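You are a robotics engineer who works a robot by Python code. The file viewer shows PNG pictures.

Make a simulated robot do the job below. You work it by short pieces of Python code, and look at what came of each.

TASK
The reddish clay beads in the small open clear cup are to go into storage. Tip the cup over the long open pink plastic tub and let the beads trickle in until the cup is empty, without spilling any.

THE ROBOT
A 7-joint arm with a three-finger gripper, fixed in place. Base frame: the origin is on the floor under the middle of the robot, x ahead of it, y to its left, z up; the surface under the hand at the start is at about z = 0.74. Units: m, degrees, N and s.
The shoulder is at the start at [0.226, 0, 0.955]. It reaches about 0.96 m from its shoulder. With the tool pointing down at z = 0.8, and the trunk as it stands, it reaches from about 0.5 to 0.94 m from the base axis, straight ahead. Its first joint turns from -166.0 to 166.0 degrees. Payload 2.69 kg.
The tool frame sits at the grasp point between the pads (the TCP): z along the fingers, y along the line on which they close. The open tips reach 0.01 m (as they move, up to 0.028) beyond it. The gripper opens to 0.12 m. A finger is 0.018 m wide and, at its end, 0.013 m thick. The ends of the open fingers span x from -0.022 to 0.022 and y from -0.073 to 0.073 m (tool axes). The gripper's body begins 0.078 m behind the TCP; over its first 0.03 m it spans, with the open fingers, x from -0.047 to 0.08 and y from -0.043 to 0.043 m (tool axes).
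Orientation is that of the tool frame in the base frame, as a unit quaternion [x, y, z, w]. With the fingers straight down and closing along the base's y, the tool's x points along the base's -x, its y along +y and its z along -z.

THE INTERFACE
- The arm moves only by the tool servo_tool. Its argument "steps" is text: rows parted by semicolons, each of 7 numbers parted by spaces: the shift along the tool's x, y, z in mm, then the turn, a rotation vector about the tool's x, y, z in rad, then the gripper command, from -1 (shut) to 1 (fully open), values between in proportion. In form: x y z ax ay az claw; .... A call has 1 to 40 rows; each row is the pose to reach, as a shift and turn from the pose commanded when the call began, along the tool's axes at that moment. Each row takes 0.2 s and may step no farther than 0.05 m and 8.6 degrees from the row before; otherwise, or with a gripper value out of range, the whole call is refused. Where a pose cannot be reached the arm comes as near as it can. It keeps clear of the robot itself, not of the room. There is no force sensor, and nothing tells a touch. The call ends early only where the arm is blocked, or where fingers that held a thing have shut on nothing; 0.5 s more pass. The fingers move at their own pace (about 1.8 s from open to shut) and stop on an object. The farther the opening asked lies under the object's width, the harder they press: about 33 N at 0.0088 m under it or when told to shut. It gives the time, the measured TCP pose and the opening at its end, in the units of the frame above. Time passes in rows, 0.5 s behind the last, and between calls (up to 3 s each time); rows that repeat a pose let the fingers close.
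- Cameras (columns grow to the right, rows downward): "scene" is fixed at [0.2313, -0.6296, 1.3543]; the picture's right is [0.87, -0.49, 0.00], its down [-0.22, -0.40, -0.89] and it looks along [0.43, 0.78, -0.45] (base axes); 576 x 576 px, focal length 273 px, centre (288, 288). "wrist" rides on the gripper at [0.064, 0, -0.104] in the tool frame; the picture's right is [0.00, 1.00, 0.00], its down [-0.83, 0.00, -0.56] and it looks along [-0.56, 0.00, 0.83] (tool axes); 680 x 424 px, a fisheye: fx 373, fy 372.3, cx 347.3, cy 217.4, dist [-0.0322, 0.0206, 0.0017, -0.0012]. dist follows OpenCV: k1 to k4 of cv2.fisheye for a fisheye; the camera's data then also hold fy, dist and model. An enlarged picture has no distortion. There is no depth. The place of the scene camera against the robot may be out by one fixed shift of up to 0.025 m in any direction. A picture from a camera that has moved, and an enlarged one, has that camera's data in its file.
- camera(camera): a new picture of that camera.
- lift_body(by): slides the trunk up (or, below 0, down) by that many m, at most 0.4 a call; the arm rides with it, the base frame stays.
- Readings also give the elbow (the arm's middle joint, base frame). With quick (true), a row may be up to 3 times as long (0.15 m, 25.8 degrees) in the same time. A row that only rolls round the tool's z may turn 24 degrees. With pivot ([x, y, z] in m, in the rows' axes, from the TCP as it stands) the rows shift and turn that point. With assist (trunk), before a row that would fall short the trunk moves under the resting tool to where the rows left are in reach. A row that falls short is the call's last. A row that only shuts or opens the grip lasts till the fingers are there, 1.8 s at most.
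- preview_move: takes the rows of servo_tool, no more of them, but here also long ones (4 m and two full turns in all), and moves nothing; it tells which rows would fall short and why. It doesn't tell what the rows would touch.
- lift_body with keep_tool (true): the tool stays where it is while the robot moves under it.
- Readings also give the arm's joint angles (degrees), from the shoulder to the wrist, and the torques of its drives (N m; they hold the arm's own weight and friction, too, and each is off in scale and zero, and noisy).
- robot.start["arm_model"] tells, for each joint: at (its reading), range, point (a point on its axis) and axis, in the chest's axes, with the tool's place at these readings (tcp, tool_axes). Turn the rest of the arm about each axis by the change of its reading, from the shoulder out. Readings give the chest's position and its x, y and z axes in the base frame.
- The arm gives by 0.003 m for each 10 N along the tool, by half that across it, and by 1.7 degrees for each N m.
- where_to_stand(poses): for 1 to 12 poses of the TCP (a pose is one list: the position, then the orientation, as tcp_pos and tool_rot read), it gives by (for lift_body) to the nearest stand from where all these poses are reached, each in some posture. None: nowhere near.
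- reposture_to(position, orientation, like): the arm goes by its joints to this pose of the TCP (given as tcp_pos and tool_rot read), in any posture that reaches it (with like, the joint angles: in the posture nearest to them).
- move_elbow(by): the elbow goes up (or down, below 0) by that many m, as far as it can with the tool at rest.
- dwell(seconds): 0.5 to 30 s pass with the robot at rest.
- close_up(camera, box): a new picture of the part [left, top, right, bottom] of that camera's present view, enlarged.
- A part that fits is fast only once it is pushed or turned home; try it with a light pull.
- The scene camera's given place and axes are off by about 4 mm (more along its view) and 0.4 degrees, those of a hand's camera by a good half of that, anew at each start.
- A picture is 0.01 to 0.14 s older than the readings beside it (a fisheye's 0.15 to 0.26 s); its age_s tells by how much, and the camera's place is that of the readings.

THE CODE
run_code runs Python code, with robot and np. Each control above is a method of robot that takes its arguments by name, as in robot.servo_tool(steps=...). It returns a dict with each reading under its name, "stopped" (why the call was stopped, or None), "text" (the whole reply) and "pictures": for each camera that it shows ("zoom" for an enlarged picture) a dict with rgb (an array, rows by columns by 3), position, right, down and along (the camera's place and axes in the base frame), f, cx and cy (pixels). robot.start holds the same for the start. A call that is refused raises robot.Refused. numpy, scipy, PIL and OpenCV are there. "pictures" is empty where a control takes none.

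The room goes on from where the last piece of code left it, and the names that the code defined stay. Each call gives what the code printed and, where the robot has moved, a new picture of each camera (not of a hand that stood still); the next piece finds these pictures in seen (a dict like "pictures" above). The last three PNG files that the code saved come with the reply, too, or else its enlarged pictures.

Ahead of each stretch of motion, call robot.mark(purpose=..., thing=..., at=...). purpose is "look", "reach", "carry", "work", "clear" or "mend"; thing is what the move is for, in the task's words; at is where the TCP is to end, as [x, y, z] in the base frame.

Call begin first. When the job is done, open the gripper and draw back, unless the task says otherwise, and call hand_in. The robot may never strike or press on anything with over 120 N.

Request:
begin()

```text
The code runs in /workdir/runs/start0.
time_s: 0.0
tcp_pos: [0.5029, -0.0727, 1.1005]
tool_rot: [0.0, 1.0, 0.0, 0.0]
width: 0.1202
joint angles: [-55.4, 120.6, 44.0, 108.5, 41.3, 115.2, 102.1]
joint torques: [0.39, 11.07, -6.09, -5.61, -0.03, 0.05, 0.02]
elbow: [0.4139, 0.2296, 1.1605]
trunk travel left (down, up): [-0.532, 0.081]
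chest position: [0.1262, -0.0003, 0.9554]
chest axes: [[1.0, 0.0, 0.0], [0.0, 1.0, 0.0], [0.0, 0.0, 1.0]]
at 0 s; pictures: scene, wrist
```

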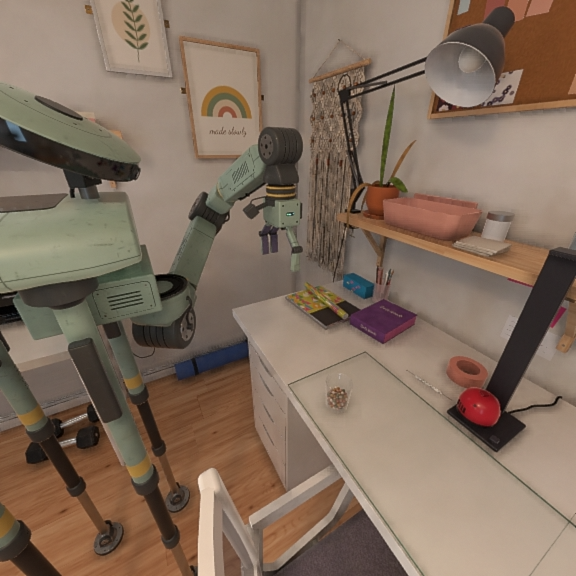

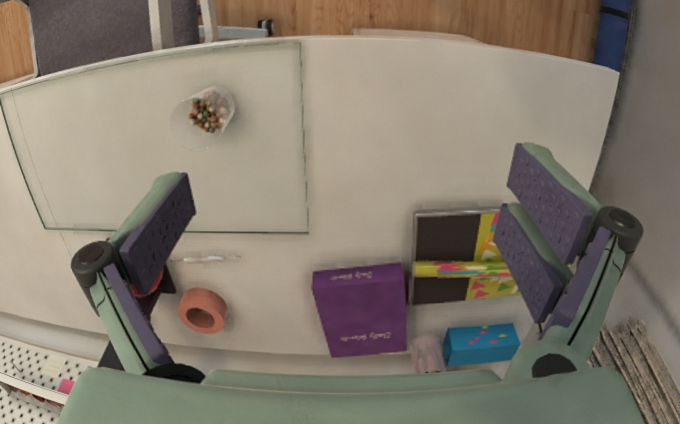

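```python
from PIL import Image
print({k:v for k,v in robot.start.items() if k not in('pictures','text')})
for k,p in robot.start['pictures'].items():
    print(k,{a:b for a,b in p.items() if a!='rgb'})
a=robot.close_up(camera='scene',box=[300,350,380,430]); 
print(a['text'])
Z1=a['pictures']['zoom']; print({x:b for x,b in Z1.items() if x!='rgb'}, Z1['rgb'].shape)
Z2=robot.close_up(camera='scene',box=[350,150,520,320])['pictures']['zoom']
Z3=robot.close_up(camera='wrist',box=[150,60,260,170])['pictures']['zoom']
```

```text
{'stopped': None, 'time_s': 0.0, 'tcp_pos': [0.5029, -0.0727, 1.1005], 'tool_rot': [0.0, 1.0, 0.0, 0.0], 'width': 0.1202, 'joint angles': [-55.4, 120.6, 44.0, 108.5, 41.3, 115.2, 102.1], 'joint torques': [0.39, 11.07, -6.09, -5.61, -0.03, 0.05, 0.02], 'elbow': [0.4139, 0.2296, 1.1605], 'trunk travel left (down, up)': [-0.532, 0.081], 'chest position': [0.1262, -0.0003, 0.9554], 'chest axes': [[1.0, 0.0, 0.0], [0.0, 1.0, 0.0], [0.0, 0.0, 1.0]], 'arm_model': {'at': [-55.37, 120.65, 44.01, 108.47, 41.33, 115.16, 102.13], 'range': [[-164.0, 164.0], [-66.0, 124.0], [-147.0, 147.0], [2.0, 147.0], [-164.0, 164.0], [-115.0, 115.0], [-172.0, 172.0]], 'point': [[0.1, 0.0, 0.1], [0.1, 0.0, 0.0], [0.1528, 0.0765, 0.055], [0.2888, 0.2303, 0.2053], [0.3311, 0.1443, 0.2783], [0.3776, -0.0724, 0.3825], [0.3776, -0.0724, 0.3125]], 'axis': [[0.0, 0.0, -1.0], [0.8228, -0.5683, 0.0], [0.4889, 0.7079, 0.5097], [0.7931, -0.1173, -0.5977], [0.1898, -0.8848, 0.4255], [0.9778, 0.2097, -0.0001], [0.0, -0.0004, -1.0]], 'slides': [False, False, False, False, False, False, False], 'tcp': [0.3776, -0.0724, 0.1471], 'tool_axes': [[-1.0, 0.0005, 0.0], [0.0005, 1.0, -0.0004], [0.0, -0.0004, -1.0]]}}
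scene {'position': array([ 0.2313, -0.6296,  1.3543]), 'right': array([ 0.8743, -0.4853,  0.    ]), 'down': array([-0.2202, -0.3968, -0.8911]), 'along': array([ 0.4325,  0.7791, -0.4538]), 'f': 273.0, 'cx': 288.0, 'cy': 288.0, 'age_s': 0.038}
wrist {'position': array([ 0.4389, -0.0723,  1.2053]), 'right': array([-0.0055,  1.    , -0.0011]), 'down': array([0.83  , 0.0052, 0.5577]), 'along': array([ 0.5577,  0.0022, -0.83  ]), 'f': 373.0, 'cx': 347.3, 'cy': 217.4, 'fy': 372.3, 'dist': array([-0.0322,  0.0206,  0.0017, -0.0012]), 'model': 'fisheye', 'age_s': 0.212}
7.20 times; it has an f, cx and cy of its own
{'position': array([ 0.2313, -0.6296,  1.3543]), 'right': array([ 0.8743, -0.4853,  0.    ]), 'down': array([-0.2202, -0.3968, -0.8911]), 'along': array([ 0.4325,  0.7791, -0.4538]), 'f': 1965.8, 'cx': -86.4, 'cy': -446.4, 'age_s': 0.038} (576, 576, 3)
at 0 s; pictures: 002_zoom.png, 003_zoom.png, 004_zoom.png
```

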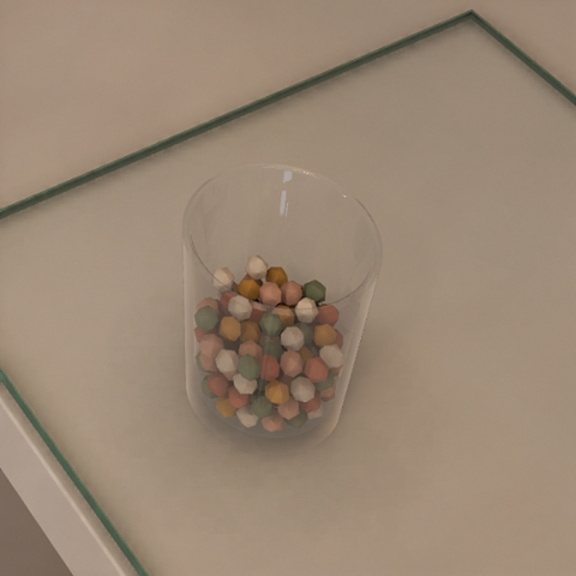

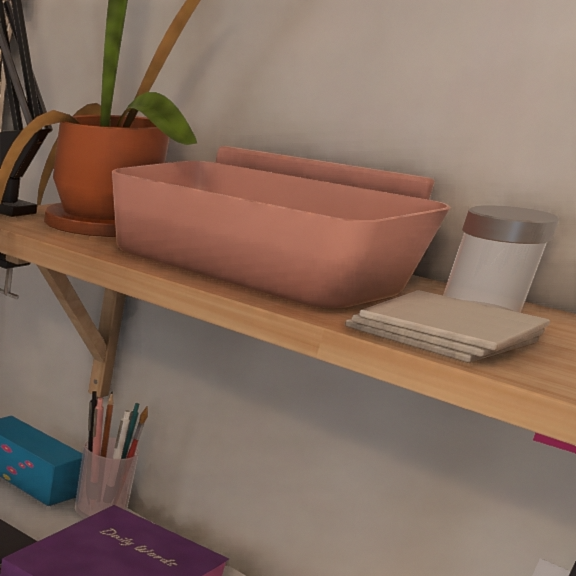

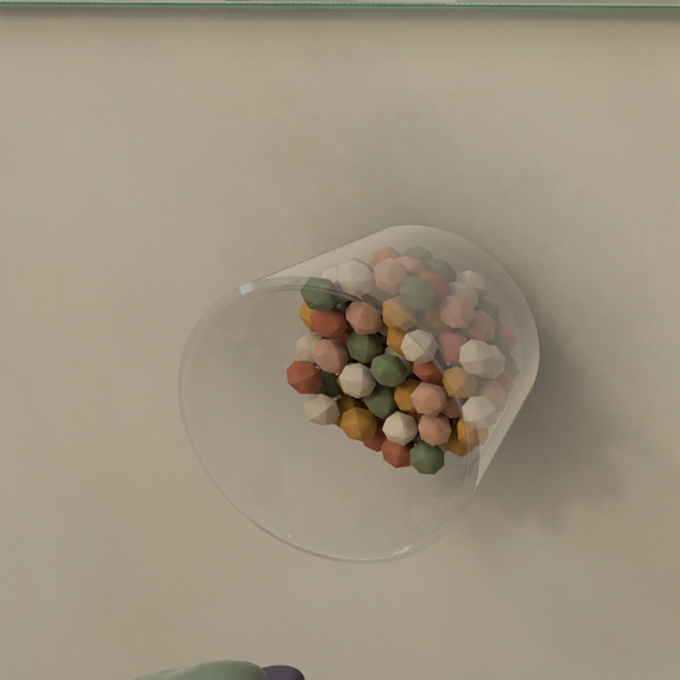

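```python
import cv2
from scipy.spatial.transform import Rotation as Rot
from scipy.optimize import least_squares
np.set_printoptions(precision=4,suppress=True)
def ray(p,u,v):
    if p.get('model')=='fisheye':
        K=np.array([[p['f'],0,p['cx']],[0,p['fy'],p['cy']],[0,0,1.]])
        x,y=cv2.fisheye.undistortPoints(np.array([[[u,v]]],float),K,np.array(p['dist']))[0,0]
    else:
        x=(u-p['cx'])/p['f']; y=(v-p['cy'])/p.get('fy',p['f'])
    d=p['along']+x*p['right']+y*p['down']
    return np.array(p['position']),d/np.linalg.norm(d)
def proj(p,P):
    P=np.atleast_2d(P)-p['position']
    c=np.stack([P@p['right'],P@p['down'],P@p['along']],1)
    if p.get('model')=='fisheye':
        r=np.hypot(c[:,0],c[:,1]); th=np.arctan2(r,c[:,2]); k=p['dist']
        td=th*(1+k[0]*th**2+k[1]*th**4+k[2]*th**6+k[3]*th**8)
        return np.stack([p['cx']+p['f']*td*c[:,0]/r,p['cy']+p['fy']*td*c[:,1]/r],1)
    return np.stack([p['cx']+p['f']*c[:,0]/c[:,2],p['cy']+p.get('fy',p['f'])*c[:,1]/c[:,2]],1)
def onz(p,u,v,z):
    o,d=ray(p,u,v); return o+d*(z-o[2])/d[2]
def tri(*rs):
    A=np.zeros((3,3));b=np.zeros(3)
    for o,d in rs:
        M=np.eye(3)-np.outer(d,d);A+=M;b+=M@o
    P=np.linalg.solve(A,b)
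    return P,[float(np.linalg.norm(np.cross(P-o,d))) for o,d in rs]
print({x:b for x,b in Z3.items() if x!='rgb'})
S0=robot.start['pictures']['scene'];W0=robot.start['pictures']['wrist']
Sa=robot.close_up(camera='scene',box=[275,265,425,415])['pictures']['zoom']
Wa=robot.close_up(camera='wrist',box=[280,170,540,400])['pictures']['zoom']
Wb=robot.close_up(camera='wrist',box=[150,20,350,250])['pictures']['zoom']
for p in (Sa,Wa,Wb): print(p['rgb'].shape)
```

```text
{'position': array([ 0.4389, -0.0723,  1.2053]), 'right': array([-0.0055,  1.    , -0.0011]), 'down': array([0.83  , 0.0052, 0.5577]), 'along': array([ 0.5577,  0.0022, -0.83  ]), 'f': 1714.0, 'cx': 1091.8, 'cy': 888.5, 'age_s': 0.212}
(576, 576, 3)
(680, 680, 3)
(680, 680, 3)
at 0 s; pictures: 005_zoom.png, 006_zoom.png, 007_zoom.png
```

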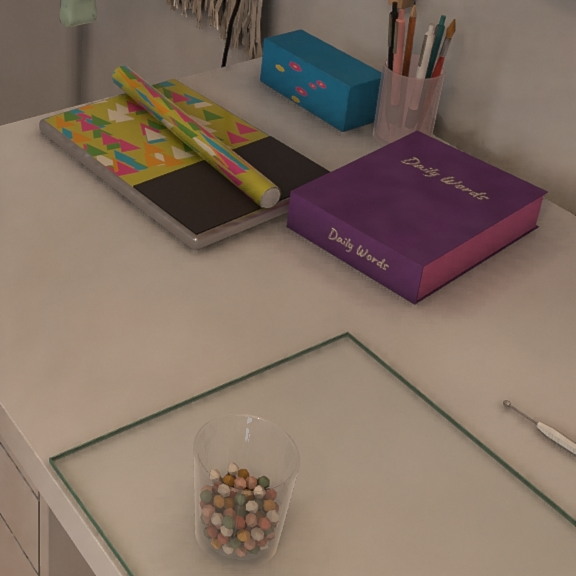

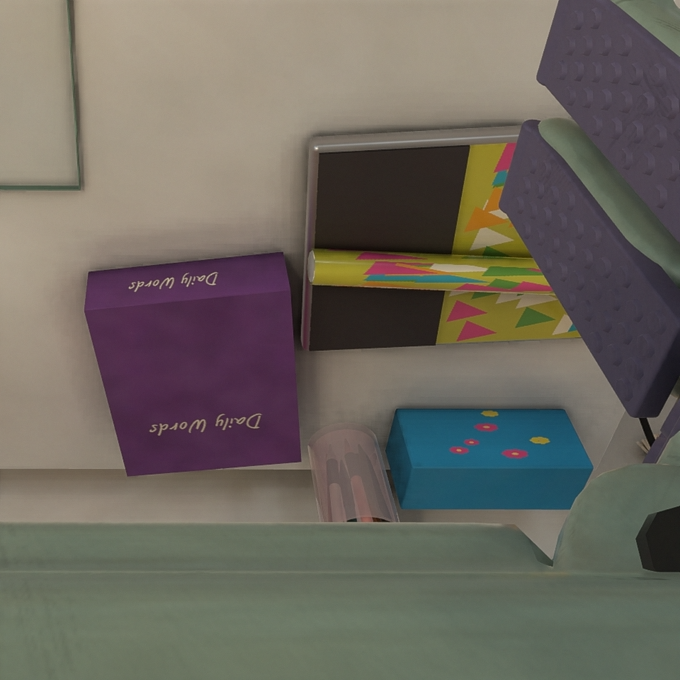

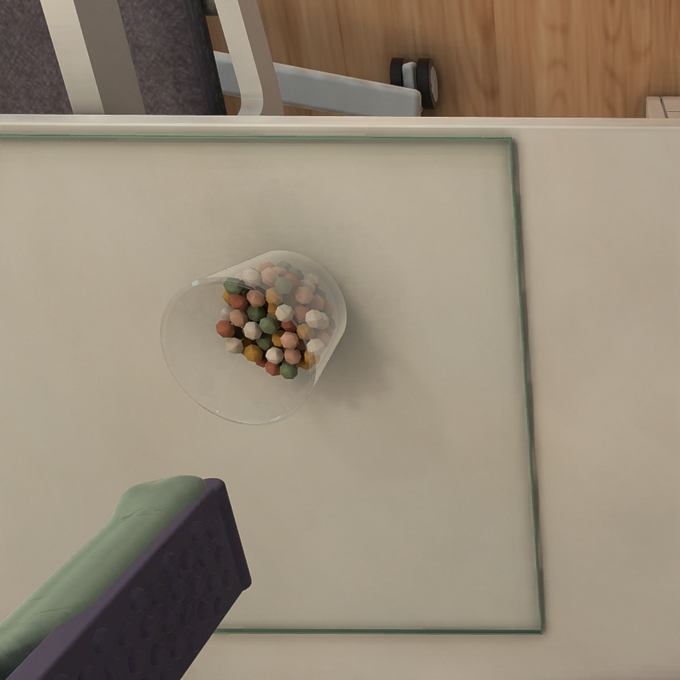

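```python
pairs={'glass far':((Sa,348,334),(Wb,542,632)),
'glass near':((Sa,51,459),(Wb,513,139)),
'book top near-right':((Sa,421,266),(Wa,85,311)),
'book top near-left':((Sa,290,193),(Wa,290,290)),
'book top far-left':((Sa,419,130),(Wa,300,461)),
'book top far-right':((Sa,548,192),(Wa,127,475)),
'book bot near-right':((Sa,416,303),(Wa,89,271)),
'nb corner':((Sa,195,236),(Wa,318,152)),
'blue top nr':((Sa,351,86),(Wa,411,468)),
'blue top nl':((Sa,264,38),(Wa,593,468)),
}
for k,(a,b) in pairs.items():
    print(k,*tri(ray(*a),ray(*b)), 'w@.74',onz(*b,0.74),'s@.74',onz(*a,0.74))
```

```text
glass far [ 0.7913 -0.1317  0.7478] [0.011977577689600791, 0.01197757768960093] w@.74 [ 0.7824 -0.1297  0.74  ] s@.74 [ 0.8149 -0.1215  0.74  ]
glass near [ 0.5005 -0.1298  0.7543] [0.008282276022833343, 0.00828227602283354] w@.74 [ 0.4943 -0.1286  0.74  ] s@.74 [ 0.5154 -0.1196  0.74  ]
book top near-right [ 0.8749 -0.1286  0.7861] [0.012074422949816305, 0.012074422949816458] w@.74 [ 0.904 -0.132  0.74 ] s@.74 [ 0.947  -0.0811  0.74  ]
book top near-left [0.8508 0.0183 0.7881] [0.011848516228267823, 0.011848516228267996] w@.74 [0.8803 0.0287 0.74  ] s@.74 [0.9225 0.0815 0.74  ]
book top far-left [1.0589 0.0483 0.7835] [0.014398910583165475, 0.01439891058316565] w@.74 [1.0955 0.0579 0.74  ] s@.74 [1.1498 0.1143 0.74  ]
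book top far-right [ 1.0803 -0.1012  0.7817] [0.013114991588006676, 0.013114991588006702] w@.74 [ 1.1179 -0.1027  0.74  ] s@.74 [ 1.1677 -0.0523  0.74  ]
book bot near-right [ 0.875  -0.1293  0.7449] [0.01346566918315267, 0.013465669183152503] w@.74 [ 0.8615 -0.1269  0.74  ] s@.74 [ 0.9001 -0.1195  0.74  ]
nb corner [0.7437 0.0279 0.7701] [0.01116281741287117, 0.011162817412871336] w@.74 [0.7508 0.036  0.74  ] s@.74 [0.7853 0.066  0.74  ]
blue top nr [1.0393 0.1356 0.8035] [0.014304325872677872, 0.014304325872677525] w@.74 [1.1053 0.1625 0.74  ] s@.74 [1.1613 0.2413 0.74  ]
blue top nl [1.0342 0.2837 0.8063] [0.014292824587787415, 0.014292824587787295] w@.74 [1.1041 0.3322 0.74  ] s@.74 [1.1603 0.4151 0.74  ]
at 0 s; pictures: none, as the robot has not moved
```

```python
def adj(p,sh,rv):
    q=dict(p);R=Rot.from_rotvec(rv)
    q['position']=p['position']+sh
    for k in('right','down','along'): q[k]=R.apply(p[k])
    return q
names=list(pairs)
def res(x):
    r=[]
    P=x[12:].reshape(-1,3)
    for i,k in enumerate(names):
        a,b=pairs[k]
        r+=list((proj(adj(a[0],x[:3],x[3:6]),P[i])[0]-a[1:])/1.5)
        r+=list((proj(adj(b[0],x[6:9],x[9:12]),P[i])[0]-b[1:])/1.5)
    r+=list(x[:3]/0.015)+list(x[3:6]/np.radians(.3))+list(x[6:9]/0.002)+list(x[9:12]/np.radians(.2))
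    r+=[(P[0,2]-P[1,2])/0.001,(P[6,2]-0.74)/0.005,(P[0,2]-P[6,2]-0.004)/0.003]
    r+=list((P[2:6,2]-P[2:6,2].mean())/0.001)
    return np.array(r)
x0=np.r_[np.zeros(12),np.concatenate([tri(ray(*a),ray(*b))[0] for a,b in pairs.values()])]
s=least_squares(res,x0);X=s.x
print(s.cost,X[:3],np.degrees(X[3:6]),X[6:9],np.degrees(X[9:12]))
for k,P in zip(names,X[12:].reshape(-1,3)):print(k,P)
SC=lambda p:adj(p,X[:3],X[3:6]); WC=lambda p:adj(p,X[6:9],X[9:12])
for nm,p in(('z1',Z1),('z3',Z3)):
    im=p['rgb'].astype(float);lo,hi=np.percentile(im,[8,99.8])
    g=im.mean(2); g2=g-cv2.GaussianBlur(g,(0,0),12)
    Image.fromarray(np.clip(128+g2*10,0,255).astype('uint8')).resize((im.shape[1]*3//2,im.shape[0]*3//2),Image.BICUBIC).save(nm+'.png')
```

```text
3.9121402295684424 [-0.0062  0.0097 -0.0182] [-0.1186  0.2491  0.1166] [ 0.0001 -0.0002  0.0006] [ 0.0312 -0.1277 -0.0348]
glass far [ 0.7837 -0.1301  0.741 ]
glass near [ 0.4954 -0.1285  0.7411]
book top near-right [ 0.8654 -0.127   0.7804]
book top near-left [0.8439 0.02   0.7802]
book top far-left [1.0435 0.0469 0.7802]
book top far-right [ 1.0628 -0.1007  0.7802]
book bot near-right [ 0.8663 -0.1275  0.7385]
nb corner [0.7413 0.0323 0.7567]
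blue top nr [1.0245 0.1332 0.7996]
blue top nl [1.0208 0.2804 0.8014]
at 0 s; pictures: z1.png, z3.png
```

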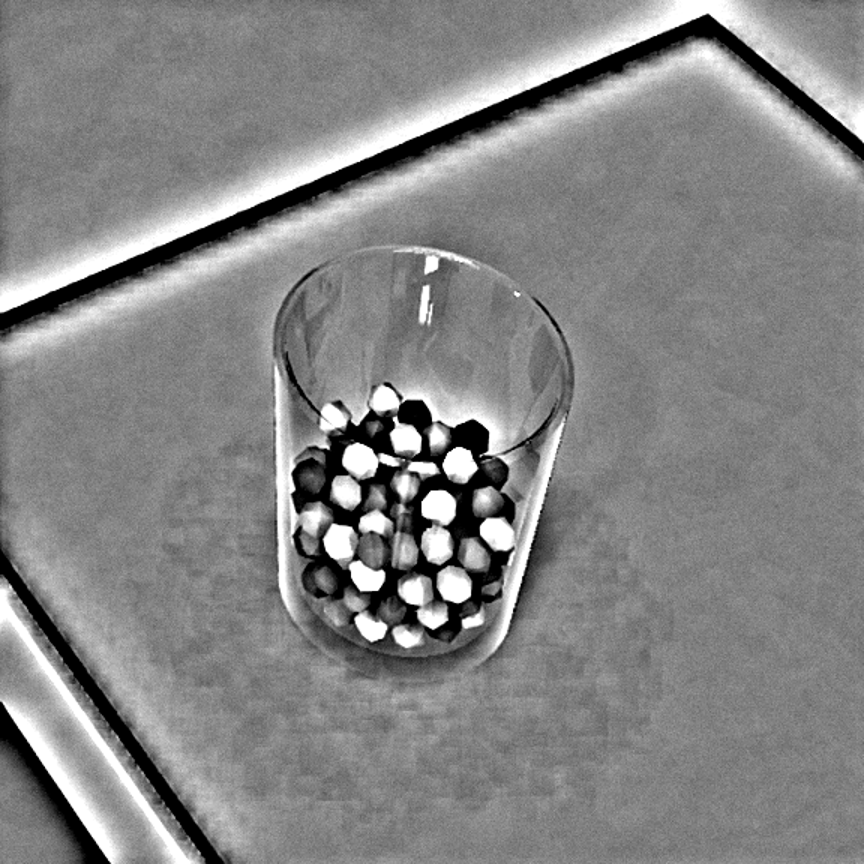

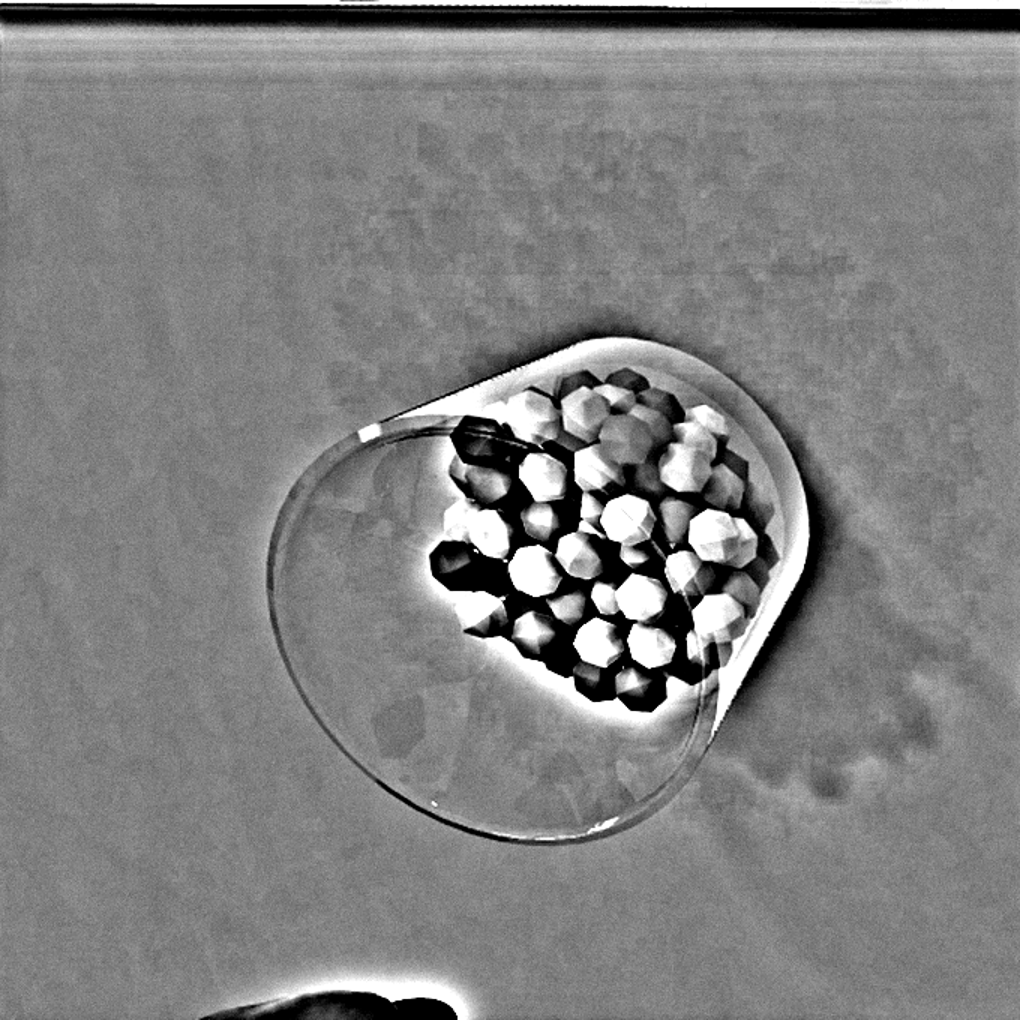

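```python
rimS=np.array([(274,345),(290,297),(330,262),(400,245),(470,257),(530,294),(565,340),(575,385),(555,432),(500,463)])/1.5
rimW=np.array([(267,580),(283,505),(330,447),(400,416),(290,680),(350,760),(440,821),(540,845),(620,832),(690,778),(718,720),(715,660)])/1.5
botW=np.array([(620,336),(680,351),(740,390),(785,445),(808,510),(806,555)])/1.5
botS=np.array([(282,600),(300,636),(340,665),(400,679),(450,677),(490,660)])/1.5
def circ(x,obs):
    return np.concatenate([[np.linalg.norm(onz(p,u,v,x[2])[:2]-x[:2])-x[3] for u,v in pts] for p,pts in obs])
r1=least_squares(circ,[.55,-.25,.82,.03],args=([(SC(Z1),rimS),(WC(Z3),rimW)],));print(r1.x,r1.fun.std())
r2=least_squares(circ,[.55,-.25,.75,.03],args=([(SC(Z1),botS),(WC(Z3),botW)],));print(r2.x,r2.fun.std())
Sb=robot.close_up(camera='scene',box=[300,0,576,276])['pictures']['zoom']
Sc=robot.close_up(camera='scene',box=[330,200,576,446])['pictures']['zoom']
Sd=robot.close_up(camera='scene',box=[180,115,340,275])['pictures']['zoom']
```

```text
[ 0.5734 -0.2482  0.8179  0.0338] 0.0003300675639812054
[ 0.573  -0.2486  0.7438  0.0284] 0.0005856995128068958
at 0 s; pictures: 008_zoom.png, 009_zoom.png, 010_zoom.png
```

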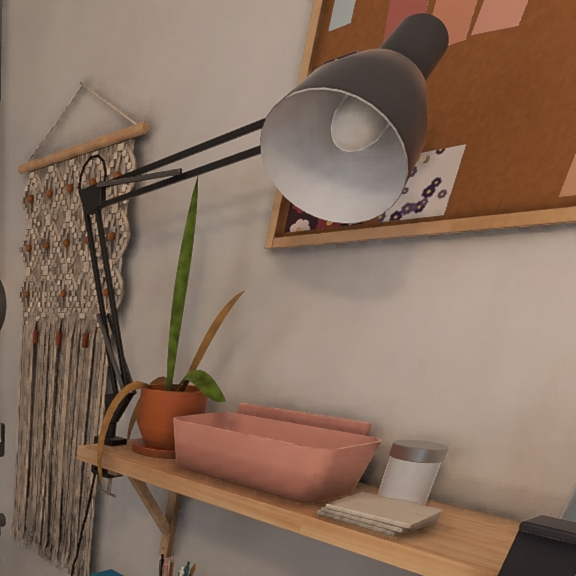

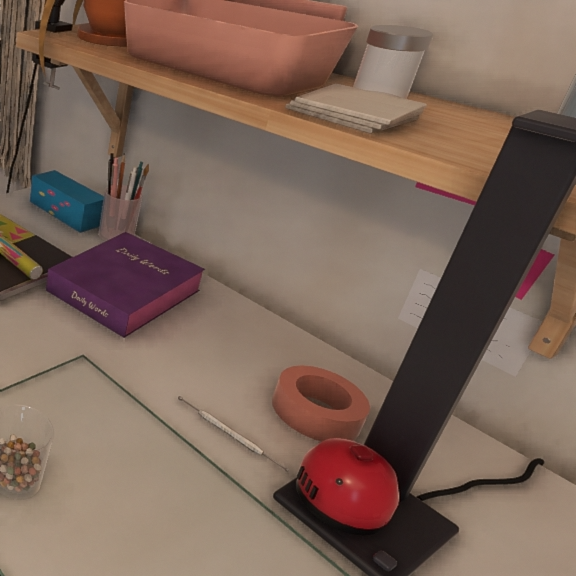

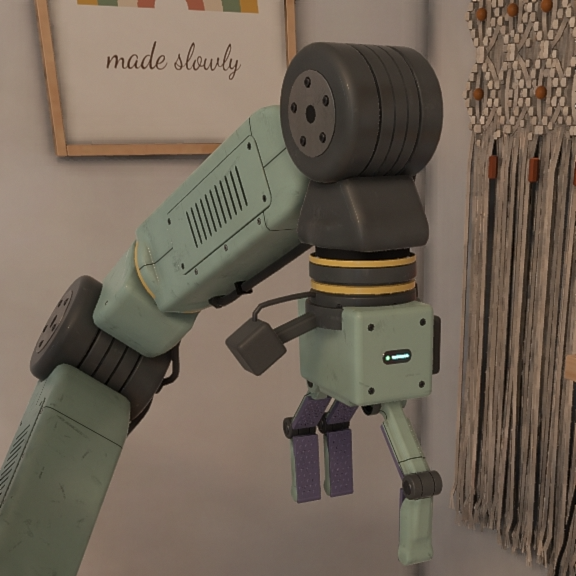

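```python
def onx(p,u,v,x):
    o,d=ray(p,u,v); return o+d*(x-o[0])/d[0]
print('table back',onz(WC(Wa),20,469,.738),onz(WC(Wa),100,469,.738),onz(SC(Sc),240,292,.738),onz(SC(Sc),360,362,.738),onz(SC(Sc),520,457,.738))
print('table front',onz(WC(Wb),20,120,.738),onz(WC(Wb),600,122,.738))
for xw in (1.09,1.11,1.13,1.15):
    b=onx(SC(Sc),470,105,xw); 
    z=b[2]
    print(xw,'shelf back',b,'front',onz(SC(Z2),60,252,z),onz(SC(Z2),320,344,z),onz(SC(Z2),560,420,z))
T1=robot.close_up(camera='scene',box=[378,165,488,275])['pictures']['zoom']
T2=robot.close_up(camera='scene',box=[325,180,425,280])['pictures']['zoom']
T3=robot.close_up(camera='wrist',box=[0,224,200,424])['pictures']['zoom']
```

```text
table back [ 1.1162 -0.2041  0.738 ] [ 1.1158 -0.1286  0.738 ] [ 1.1165 -0.1344  0.738 ] [ 1.1112 -0.3236  0.738 ] [ 1.1031 -0.5056  0.738 ]
table front [ 0.4889 -0.3593  0.738 ] [ 0.4884 -0.0876  0.738 ]
1.09 shelf back [ 1.09   -0.3329  1.1138] front [0.8778 0.0278 1.1138] [ 0.8528 -0.257   1.1138] [ 0.853  -0.4067  1.1138]
1.11 shelf back [ 1.11   -0.3263  1.1087] front [0.8929 0.0427 1.1087] [ 0.8673 -0.2486  1.1087] [ 0.8675 -0.4017  1.1087]
1.13 shelf back [ 1.13   -0.3196  1.1036] front [0.9079 0.0577 1.1036] [ 0.8818 -0.2402  1.1036] [ 0.882  -0.3968  1.1036]
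1.15 shelf back [ 1.15   -0.313   1.0984] front [0.923  0.0727 1.0984] [ 0.8963 -0.2318  1.0984] [ 0.8966 -0.3919  1.0984]
at 0 s; pictures: 011_zoom.png, 012_zoom.png, 013_zoom.png
```

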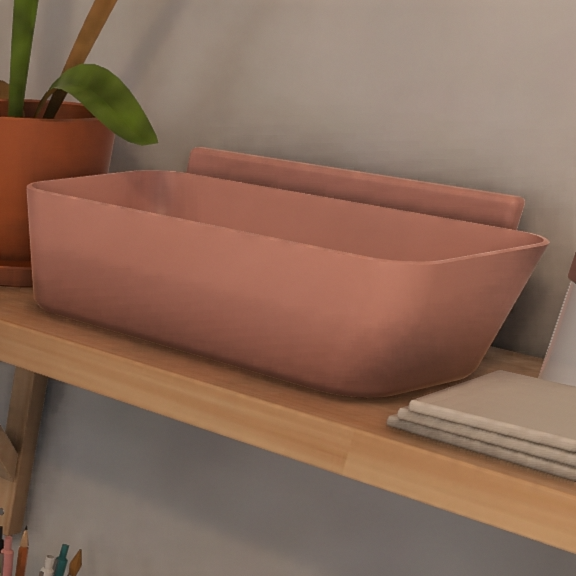

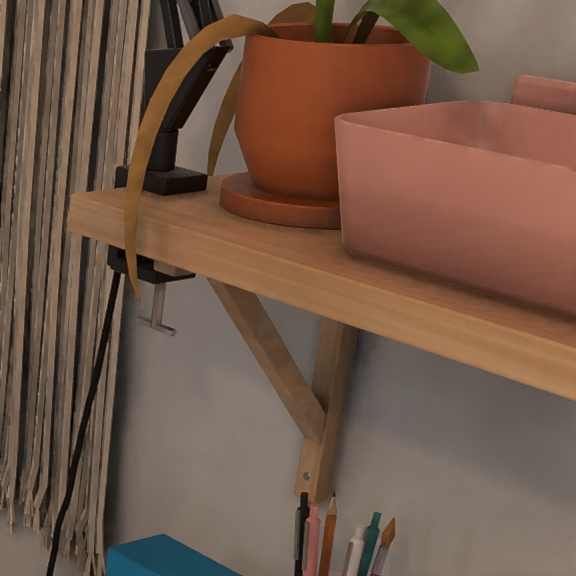

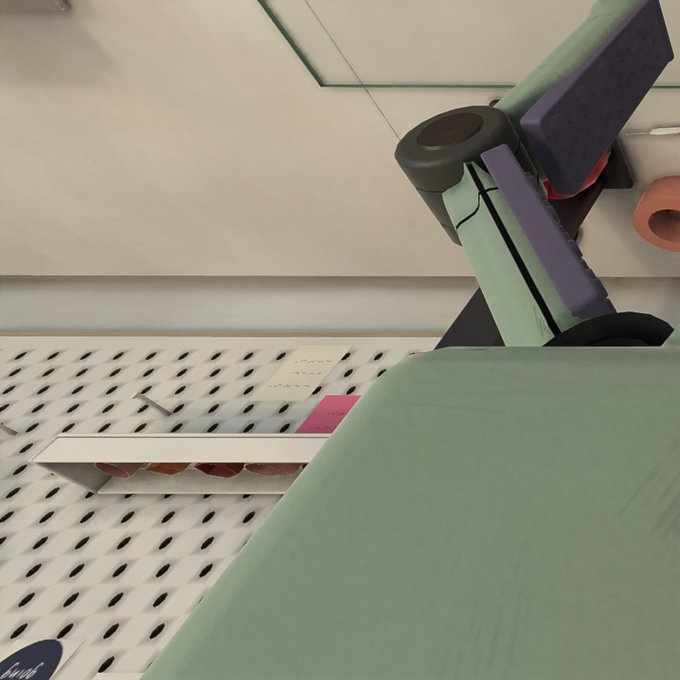

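```python
def ony(p,u,v,y):
    o,d=ray(p,u,v); return o+d*(y-o[1])/d[1]
zs=1.104
print('tub base',[onz(SC(T1),u,v,zs) for u,v in[(42,310),(180,350),(325,393),(370,398),(420,390),(470,375)]])
for zt in (1.175,1.185): print('tub rim',zt,[onz(SC(T1),u,v,zt) for u,v in[(28,186),(60,195),(220,229),(390,261),(440,260),(500,251),(548,241),(520,232),(350,203),(180,172),(130,171),(70,177)]])
print('chair arm',tri(ray(SC(S0),330,475),ray(WC(W0),156,45)))
for y in(-.3,-.35,-.4): print('chair back',ony(SC(S0),210,470,y))
for x in(.6,.7,.8,.9): print('lamp bottom',onx(SC(Sb),355,222,x),onx(SC(Sb),263,140,x))
AM=robot.start['arm_model']
def fk(q,chest):
    R=np.eye(3);t=np.zeros(3);pts=[]
    for i in range(7):
        p=np.array(AM['point'][i]);a=np.array(AM['axis'][i]);a=a/np.linalg.norm(a)
        pts.append(R@p+t+chest)
        Ri=Rot.from_rotvec(a*np.radians(q[i]-AM['at'][i])).as_matrix()
        t=t+R@(p-Ri@p);R=R@Ri
    return R@np.array(AM['tcp'])+t+chest,R@np.array(AM['tool_axes']).T,np.array(pts)
def ori(psi,p):
    psi,p=np.radians([psi,p])
    z=np.array([np.cos(p)*np.cos(psi),np.cos(p)*np.sin(psi),-np.sin(p)]);x=np.array([np.sin(p)*np.cos(psi),np.sin(p)*np.sin(psi),np.cos(p)])
    return Rot.from_matrix(np.stack([x,np.cross(z,x),z],1))
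def rows(P0,R0,path):
    out=[]
    for P,R,g in path:
        d=R0.inv().apply(P-P0)*1000; rv=(R0.inv()*R).as_rotvec()
        out.append('%.2f %.2f %.2f %.5f %.5f %.5f %.4f'%(*d,*rv,g))
    return '; '.join(out)
Pc=np.array(robot.start['tcp_pos']);Rc=Rot.from_quat(robot.start['tool_rot'])
cup=np.array([0.5732,-0.2484,0.741])
def sm(t): return t*t*(3-2*t)
for psi in(-40,-60,-80):
    Rg=ori(psi,18);G=cup+[0,0,.045];pre=G-0.09*Rg.apply([0,0,1])+[0,0,.02]
    path=[(Pc+(pre-Pc)*t,ori(-180+(psi+180)*t,90-72*t),1) for t in np.linspace(0,1,21)[1:]]+[(G,Rg,1)]
    print(psi,robot.preview_move(steps=rows(Pc,Rc,path))['text'])
```

```text
tub base [array([0.9622, 0.0276, 1.104 ]), array([ 0.9608, -0.0802,  1.104 ]), array([ 0.958 , -0.1752,  1.104 ]), array([ 0.9707, -0.1925,  1.104 ]), array([ 1.0073, -0.1969,  1.104 ]), array([ 1.0583, -0.1936,  1.104 ])]
tub rim 1.175 [array([0.9746, 0.0662, 1.175 ]), array([0.9672, 0.0325, 1.175 ]), array([ 0.9622, -0.0885,  1.175 ]), array([ 0.967 , -0.1857,  1.175 ]), array([ 0.9913, -0.1969,  1.175 ]), array([ 1.0395, -0.1994,  1.175 ]), array([ 1.0873, -0.1974,  1.175 ]), array([ 1.0988, -0.1761,  1.175 ]), array([ 1.0989, -0.0747,  1.175 ]), array([1.1059, 0.0548, 1.175 ]), array([1.0798, 0.0747, 1.175 ]), array([1.0252, 0.0776, 1.175 ])]
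tub rim 1.185 [array([0.928 , 0.0237, 1.185 ]), array([ 0.9212, -0.008 ,  1.185 ]), array([ 0.9165, -0.1215,  1.185 ]), array([ 0.9209, -0.2127,  1.185 ]), array([ 0.9437, -0.2231,  1.185 ]), array([ 0.9889, -0.2255,  1.185 ]), array([ 1.0338, -0.2236,  1.185 ]), array([ 1.0446, -0.2037,  1.185 ]), array([ 1.0446, -0.1085,  1.185 ]), array([1.0512, 0.0129, 1.185 ]), array([1.0268, 0.0315, 1.185 ]), array([0.9756, 0.0343, 1.185 ])]
chair arm (array([ 0.48  , -0.3564,  0.6826]), [0.0032851968347047656, 0.003285196834704684])
chair back [ 0.2398 -0.3     0.8205]
chair back [ 0.2375 -0.35    0.9011]
chair back [ 0.2352 -0.4     0.9817]
lamp bottom [ 0.6    -0.3868  1.3789] [ 0.6    -0.3143  1.4291]
lamp bottom [ 0.7    -0.3246  1.3903] [ 0.7    -0.2328  1.4539]
lamp bottom [ 0.8    -0.2624  1.4017] [ 0.8    -0.1513  1.4787]
lamp bottom [ 0.9    -0.2003  1.4131] [ 0.9    -0.0698  1.5035]
-40 would fall short: row 15, 16, 17, 18, 19, 20, 21 (row 15: joint 4 at its end (1 is at the shoulder); short by 0.012 m and 6.0 degrees; the last pose is in reach with the trunk moved by -0.3 m; with assist the robot looks for a place from which the rows are in reach)
-60 would fall short: row 17, 18, 19, 20, 21 (row 17: joint 4 at its end (1 is at the shoulder); short by 0.006 m and 3.0 degrees; the last pose is in reach with the trunk moved by 0.05 m; with assist the robot looks for a place from which the rows are in reach)
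-80 every row is in reach
at 0 s; pictures: scene, wrist
```

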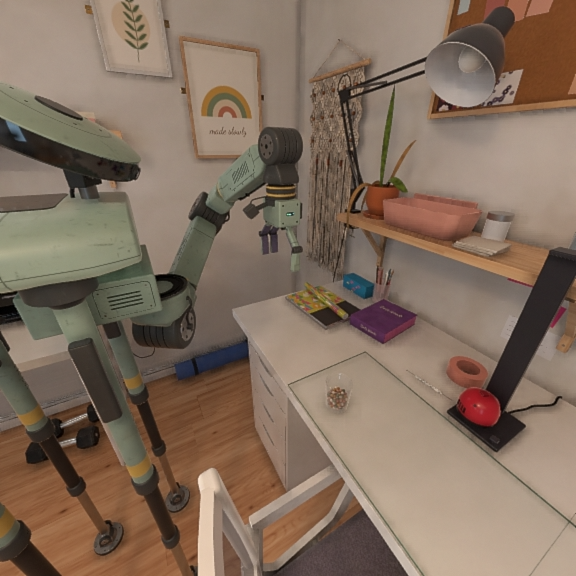

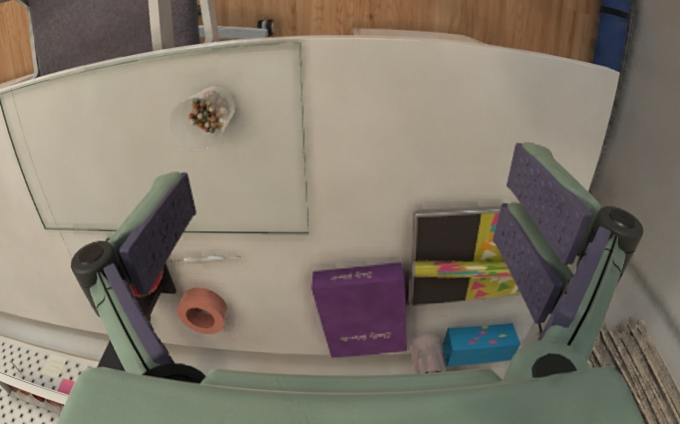

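```python
rng=np.array(AM['range'])
chest=np.array(robot.start['chest position'])
def ik(P,R,q0,chest,w=0.002):
    def f(q):
        p,M,_=fk(q,chest)
        return np.r_[(p-P)*100,(Rot.from_matrix(M)*R.inv()).as_rotvec()*30,(q-q0)*w]
    s=least_squares(f,np.clip(q0,rng[:,0]+.01,rng[:,1]-.01),bounds=(rng[:,0],rng[:,1]))
    return s.x,np.linalg.norm(s.fun[:6])
def sim(path,q,chest,every=2):
    for i,(P,R,g) in enumerate(path):
        q,e=ik(P,R,q,chest);pts=fk(q,chest)[2]
        if i%every==every-1 or i==len(path)-1: print(i,P.round(3),q.round(0),'err %.2f'%e,'elbow',pts[3].round(2),'wrist',pts[5].round(2))
    return q
PSI=-82;PIT=18
Rg=ori(PSI,PIT);G=cup+[0,0,.042];pre=G-0.10*Rg.apply([0,0,1])+[0,0,.015]
path=[(Pc+(pre-Pc)*t,ori(-180+(PSI+180)*t,90-(90-PIT)*t),1) for t in np.linspace(0,1,21)[1:]]+[(pre+(G-pre)*t,Rg,1) for t in(.25,.5,.75,1)]
qg=sim(path,np.array(robot.start['joint angles']),chest)
print('carry')
def bez(pts,t):
    pts=[np.array(p,float) for p in pts]
    while len(pts)>1: pts=[a+(b-a)*t for a,b in zip(pts[:-1],pts[1:])]
    return pts[0]
path=[(bez([G,G+[0,0,.2],[.68,-.15,1.25],[.83,-.04,1.26]],t),ori(PSI*(1-sm(t)),PIT),0) for t in np.linspace(0,1,21)[1:]]+[(np.array([x,-.0,1.25]),ori(0,PIT),0) for x in(.88,.93,.98,1.03)]
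qc=sim(path,qg,chest)
for sgn in(1,-1):
    print('pour',sgn)
    path=[(np.array([1.03,-0.06+sgn*.06,1.24]),Rot.from_rotvec([sgn*np.radians(a),0,0])*ori(0,PIT),0) for a in range(10,131,10)]
    sim(path,qc,chest)
```

```text
1 [ 0.509 -0.081  1.073] [-56. 121.  51. 109.  38. 111.  95.] err 0.00 elbow [0.42 0.23 1.16] wrist [ 0.54 -0.08  1.31]
3 [ 0.514 -0.089  1.046] [-56. 120.  57. 109.  34. 107.  88.] err 0.00 elbow [0.42 0.24 1.15] wrist [ 0.57 -0.07  1.27]
5 [ 0.52  -0.097  1.019] [-57. 117.  62. 111.  32. 101.  81.] err 0.00 elbow [0.42 0.25 1.14] wrist [ 0.6  -0.05  1.24]
7 [ 0.526 -0.105  0.992] [-59. 114.  67. 113.  30.  94.  76.] err 0.00 elbow [0.42 0.26 1.12] wrist [ 0.61 -0.03  1.2 ]
9 [ 0.531 -0.113  0.965] [-62. 111.  71. 116.  29.  86.  71.] err 0.00 elbow [0.41 0.28 1.09] wrist [ 0.62 -0.01  1.16]
11 [ 0.537 -0.122  0.938] [-66. 106.  74. 120.  29.  76.  67.] err 0.00 elbow [0.4  0.3  1.07] wrist [0.62 0.02 1.11]
13 [ 0.543 -0.13   0.91 ] [-70. 102.  79. 124.  30.  66.  64.] err 0.00 elbow [0.38 0.32 1.03] wrist [0.61 0.04 1.06]
15 [ 0.549 -0.138  0.883] [-74.  97.  84. 130.  32.  54.  62.] err 0.00 elbow [0.36 0.33 1.  ] wrist [0.59 0.06 1.01]
17 [ 0.554 -0.146  0.856] [-79.  92.  91. 135.  36.  42.  62.] err 0.00 elbow [0.33 0.35 0.97] wrist [0.56 0.07 0.96]
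19 [ 0.56  -0.154  0.829] [-83.  87.  99. 140.  41.  28.  63.] err 0.00 elbow [0.31 0.35 0.93] wrist [0.53 0.07 0.9 ]
21 [ 0.567 -0.201  0.806] [-73.  89. 105. 139.  45.  17.  60.] err 0.00 elbow [0.37 0.33 0.94] wrist [0.54 0.02 0.88]
23 [ 0.573 -0.248  0.783] [-62.  92. 109. 137.  46.   7.  59.] err 0.00 elbow [0.43 0.3  0.95] wrist [ 0.54 -0.03  0.86]
carry
1 [ 0.576 -0.246  0.845] [-64. 100. 101. 140.  41.   5.  52.] err 0.00 elbow [0.42 0.3  1.01] wrist [ 0.54 -0.03  0.92]
3 [ 0.586 -0.237  0.908] [-68. 111.  92. 143.  34.   1.  45.] err 0.00 elbow [0.39 0.3  1.08] wrist [ 0.52 -0.02  0.98]
5 [ 0.6   -0.224  0.972] [-75. 123.  80. 144.  25.  -3.  36.] err 0.00 elbow [0.34 0.28 1.16] wrist [ 0.5  -0.02  1.05]
7 [ 0.62  -0.207  1.034] [-80. 124.  66. 142. -64. -12. 112.] err 0.00 elbow [0.31 0.28 1.17] wrist [ 0.49 -0.03  1.11]
9 [ 0.645 -0.185  1.093] [-81. 124.  56. 137. -77. -27. 116.] err 0.00 elbow [0.3  0.28 1.17] wrist [ 0.48 -0.04  1.17]
11 [ 0.675 -0.161  1.145] [-76. 124.  51. 130. -80. -43. 114.] err 0.00 elbow [0.32 0.27 1.18] wrist [ 0.48 -0.05  1.22]
13 [ 0.708 -0.134  1.19 ] [-69. 124.  49. 121. -78. -59. 114.] err 0.00 elbow [0.35 0.26 1.18] wrist [ 0.5  -0.07  1.26]
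15 [ 0.746 -0.104  1.226] [-62. 124.  51. 112. -75. -69. 116.] err 0.00 elbow [0.38 0.24 1.18] wrist [ 0.52 -0.07  1.3 ]
17 [ 0.786 -0.073  1.25 ] [-57. 124.  54. 103. -72. -73. 119.] err 0.00 elbow [0.4  0.23 1.17] wrist [ 0.56 -0.06  1.32]
19 [ 0.83 -0.04  1.26] [-55. 123.  57.  95. -70. -71. 124.] err 0.00 elbow [0.42 0.22 1.17] wrist [ 0.61 -0.04  1.33]
21 [ 0.93 -0.    1.25] [-46. 119.  66.  78. -68. -63. 135.] err 0.00 elbow [0.46 0.2  1.14] wrist [0.71 0.   1.32]
23 [ 1.03 -0.    1.25] [-27. 117.  72.  48. -68. -56. 151.] err 0.00 elbow [0.52 0.11 1.13] wrist [0.81 0.   1.32]
pour 1
1 [1.03 0.   1.24] [-27. 119.  78.  51. -63. -57. 160.] err 0.00 elbow [0.52 0.11 1.14] wrist [ 0.81 -0.02  1.31]
3 [1.03 0.   1.24] [-27. 121.  84.  54. -58. -57. 170.] err 0.00 elbow [0.51 0.11 1.15] wrist [ 0.81 -0.05  1.3 ]
5 [1.03 0.   1.24] [-29. 124.  92.  61. -50. -56. 172.] err 1.55 elbow [0.51 0.11 1.16] wrist [ 0.8  -0.07  1.26]
7 [1.03 0.   1.24] [-30. 124.  98.  68. -35. -55. 172.] err 4.11 elbow [0.5  0.12 1.15] wrist [ 0.8  -0.07  1.21]
9 [1.03 0.   1.24] [-31. 124. 106.  71. -20. -52. 172.] err 6.62 elbow [0.5  0.13 1.15] wrist [ 0.82 -0.06  1.16]
11 [1.03 0.   1.24] [-29. 124. 115.  68.  -5. -47. 172.] err 8.70 elbow [0.51 0.12 1.14] wrist [ 0.84 -0.03  1.13]
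12 [1.03 0.   1.24] [-27. 124. 120.  64.   3. -43. 172.] err 9.43 elbow [0.51 0.11 1.14] wrist [ 0.85 -0.01  1.12]
pour -1
1 [ 1.03 -0.12  1.24] [-18. 116.  72.  49. -63. -56. 126.] err 0.00 elbow [0.54 0.07 1.12] wrist [ 0.81 -0.1   1.31]
3 [ 1.03 -0.12  1.24] [-21. 112.  66.  53. -62. -52. 110.] err 0.00 elbow [0.54 0.09 1.1 ] wrist [ 0.81 -0.07  1.3 ]
5 [ 1.03 -0.12  1.24] [-23. 108.  62.  58. -59. -47.  92.] err 0.00 elbow [0.55 0.11 1.08] wrist [ 0.81 -0.06  1.28]
7 [ 1.03 -0.12  1.24] [-24. 102.  57.  62. -52. -43.  73.] err 0.00 elbow [0.56 0.12 1.05] wrist [ 0.81 -0.05  1.25]
9 [ 1.03 -0.12  1.24] [-23.  95.  50.  66. -41. -41.  53.] err 0.00 elbow [0.57 0.11 1.01] wrist [ 0.81 -0.05  1.23]
11 [ 1.03 -0.12  1.24] [-19.  88.  42.  69. -27. -40.  33.] err 0.00 elbow [0.58 0.09 0.97] wrist [ 0.81 -0.06  1.2 ]
12 [ 1.03 -0.12  1.24] [-16.  85.  38.  70. -20. -40.  24.] err 0.00 elbow [0.58 0.08 0.95] wrist [ 0.81 -0.06  1.19]
at 0 s; pictures: none, as the robot has not moved
```

```python
def go(path,**kw):
    global Pc,Rc,last
    r=robot.servo_tool(steps=rows(Pc,Rc,path),**kw); last=r
    print(r['text'])
    if r['stopped'] is None: Pc,Rc=np.array(path[-1][0]),path[-1][1]
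    print('err mm',(np.array(r['tcp_pos'])-path[-1][0])*1000,'deg',np.degrees((Rot.from_quat(r['tool_rot'])*path[-1][1].inv()).as_rotvec()))
    return r
def steps(path):
    pp=[(Pc,Rc,0)]+list(path)
    return max(np.linalg.norm(b[0]-a[0]) for a,b in zip(pp,pp[1:])),max(np.degrees((b[1]*a[1].inv()).magnitude()) for a,b in zip(pp,pp[1:]))
G=cup+[0,0,.040];zg=Rg.apply([0,0,1]);pre=G-0.085*zg+[0,0,.005]
N=26
path=[(bez([Pc,pre-0.05*zg+[0,0,.06],pre],sm(t)),ori(-180+(PSI+180)*sm(t),90-(90-PIT)*sm(t)),1) for t in np.linspace(0,1,N+1)[1:]]
print(steps(path)); pv=robot.preview_move(steps=rows(Pc,Rc,path))['text'];print(pv)
if 'every row' in pv:
    robot.mark(purpose='reach',thing='small clear cup of clay beads',at=G.round(4).tolist())
    r=go(path)
```

```text
(np.float64(0.019456745325324785), np.float64(7.000896220386596))
every row is in reach
time_s: 5.7
tcp_pos: [0.5614, -0.1673, 0.8143]
tool_rot: [0.612, -0.528, 0.445, 0.386]
width: 0.1202
joint angles: [-81.1, 80.9, 100.3, 139.2, 53.7, 29.0, 53.4]
joint torques: [0.98, 11.4, -8.55, 2.68, -0.76, -1.0, -0.02]
elbow: [0.3176, 0.3474, 0.8901]
joints allow a turn about the tool's z of: [130.0, -320.0]
trunk travel left (down, up): [-0.532, 0.081]
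chest position: [0.1262, -0.0003, 0.9556]
chest axes: [[1.0, 0.0, 0.0], [0.0, 1.0, 0.0], [0.0, 0.0, 1.0]]
err mm [-0.5493  1.0469  2.0336] deg [-0.1885  0.1202  0.3224]
at 6 s; pictures: scene, wrist
```

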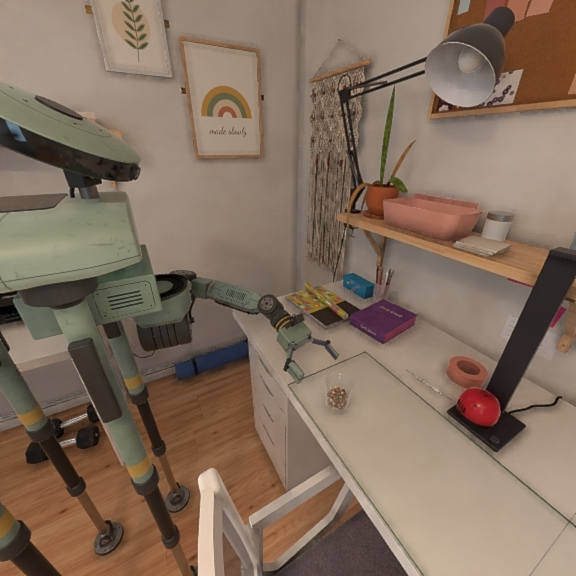

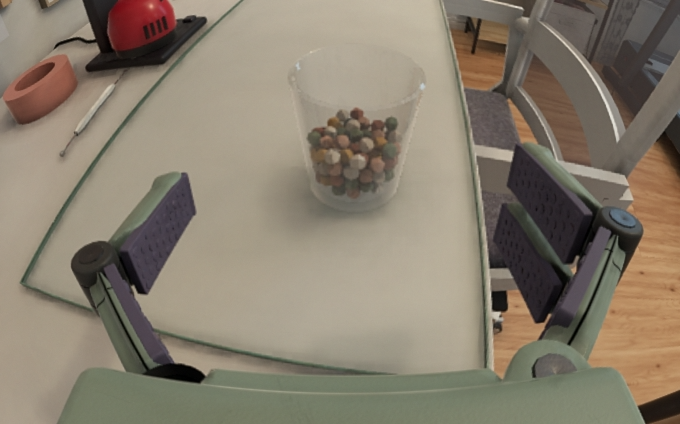

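```python
W1=robot.camera(camera='wrist')['pictures']['wrist']
Wz=robot.close_up(camera='wrist',box=[262,30,452,220])['pictures']['zoom']
def ring(c,r,R=None,n=48):
    a=np.linspace(0,2*np.pi,n,endpoint=False);p=np.stack([r*np.cos(a),r*np.sin(a),0*a],1)
    return (R.apply(p) if R is not None else p)+c
def overlay(p,pts,name,sc=1):
    im=np.ascontiguousarray(cv2.resize(p['rgb'],None,fx=sc,fy=sc,interpolation=cv2.INTER_CUBIC))
    for u,v in proj(p,pts): cv2.circle(im,(int(round(u*sc)),int(round(v*sc))),2,(0,255,0),-1)
    Image.fromarray(im).save(name)
overlay(Wz,np.r_[ring(r1.x[:3],r1.x[3]),ring(r2.x[:3],r2.x[3])],'o.png',1.4)
Wg=robot.close_up(camera='wrist',box=[0,130,170,300])['pictures']['zoom']
overlay(Wg,X[12:15][None],'o2.png')
print({k:v for k,v in W1.items() if k!='rgb'})
```

```text
{'position': array([ 0.5505, -0.0892,  0.9046]), 'right': array([-0.9893, -0.1459,  0.0063]), 'down': array([-0.1183,  0.7746, -0.6212]), 'along': array([ 0.0858, -0.6153, -0.7836]), 'f': 373.0, 'cx': 347.3, 'cy': 217.4, 'fy': 372.3, 'dist': array([-0.0322,  0.0206,  0.0017, -0.0012]), 'model': 'fisheye', 'age_s': 0.221}
at 6 s; pictures: o.png, o2.png
```

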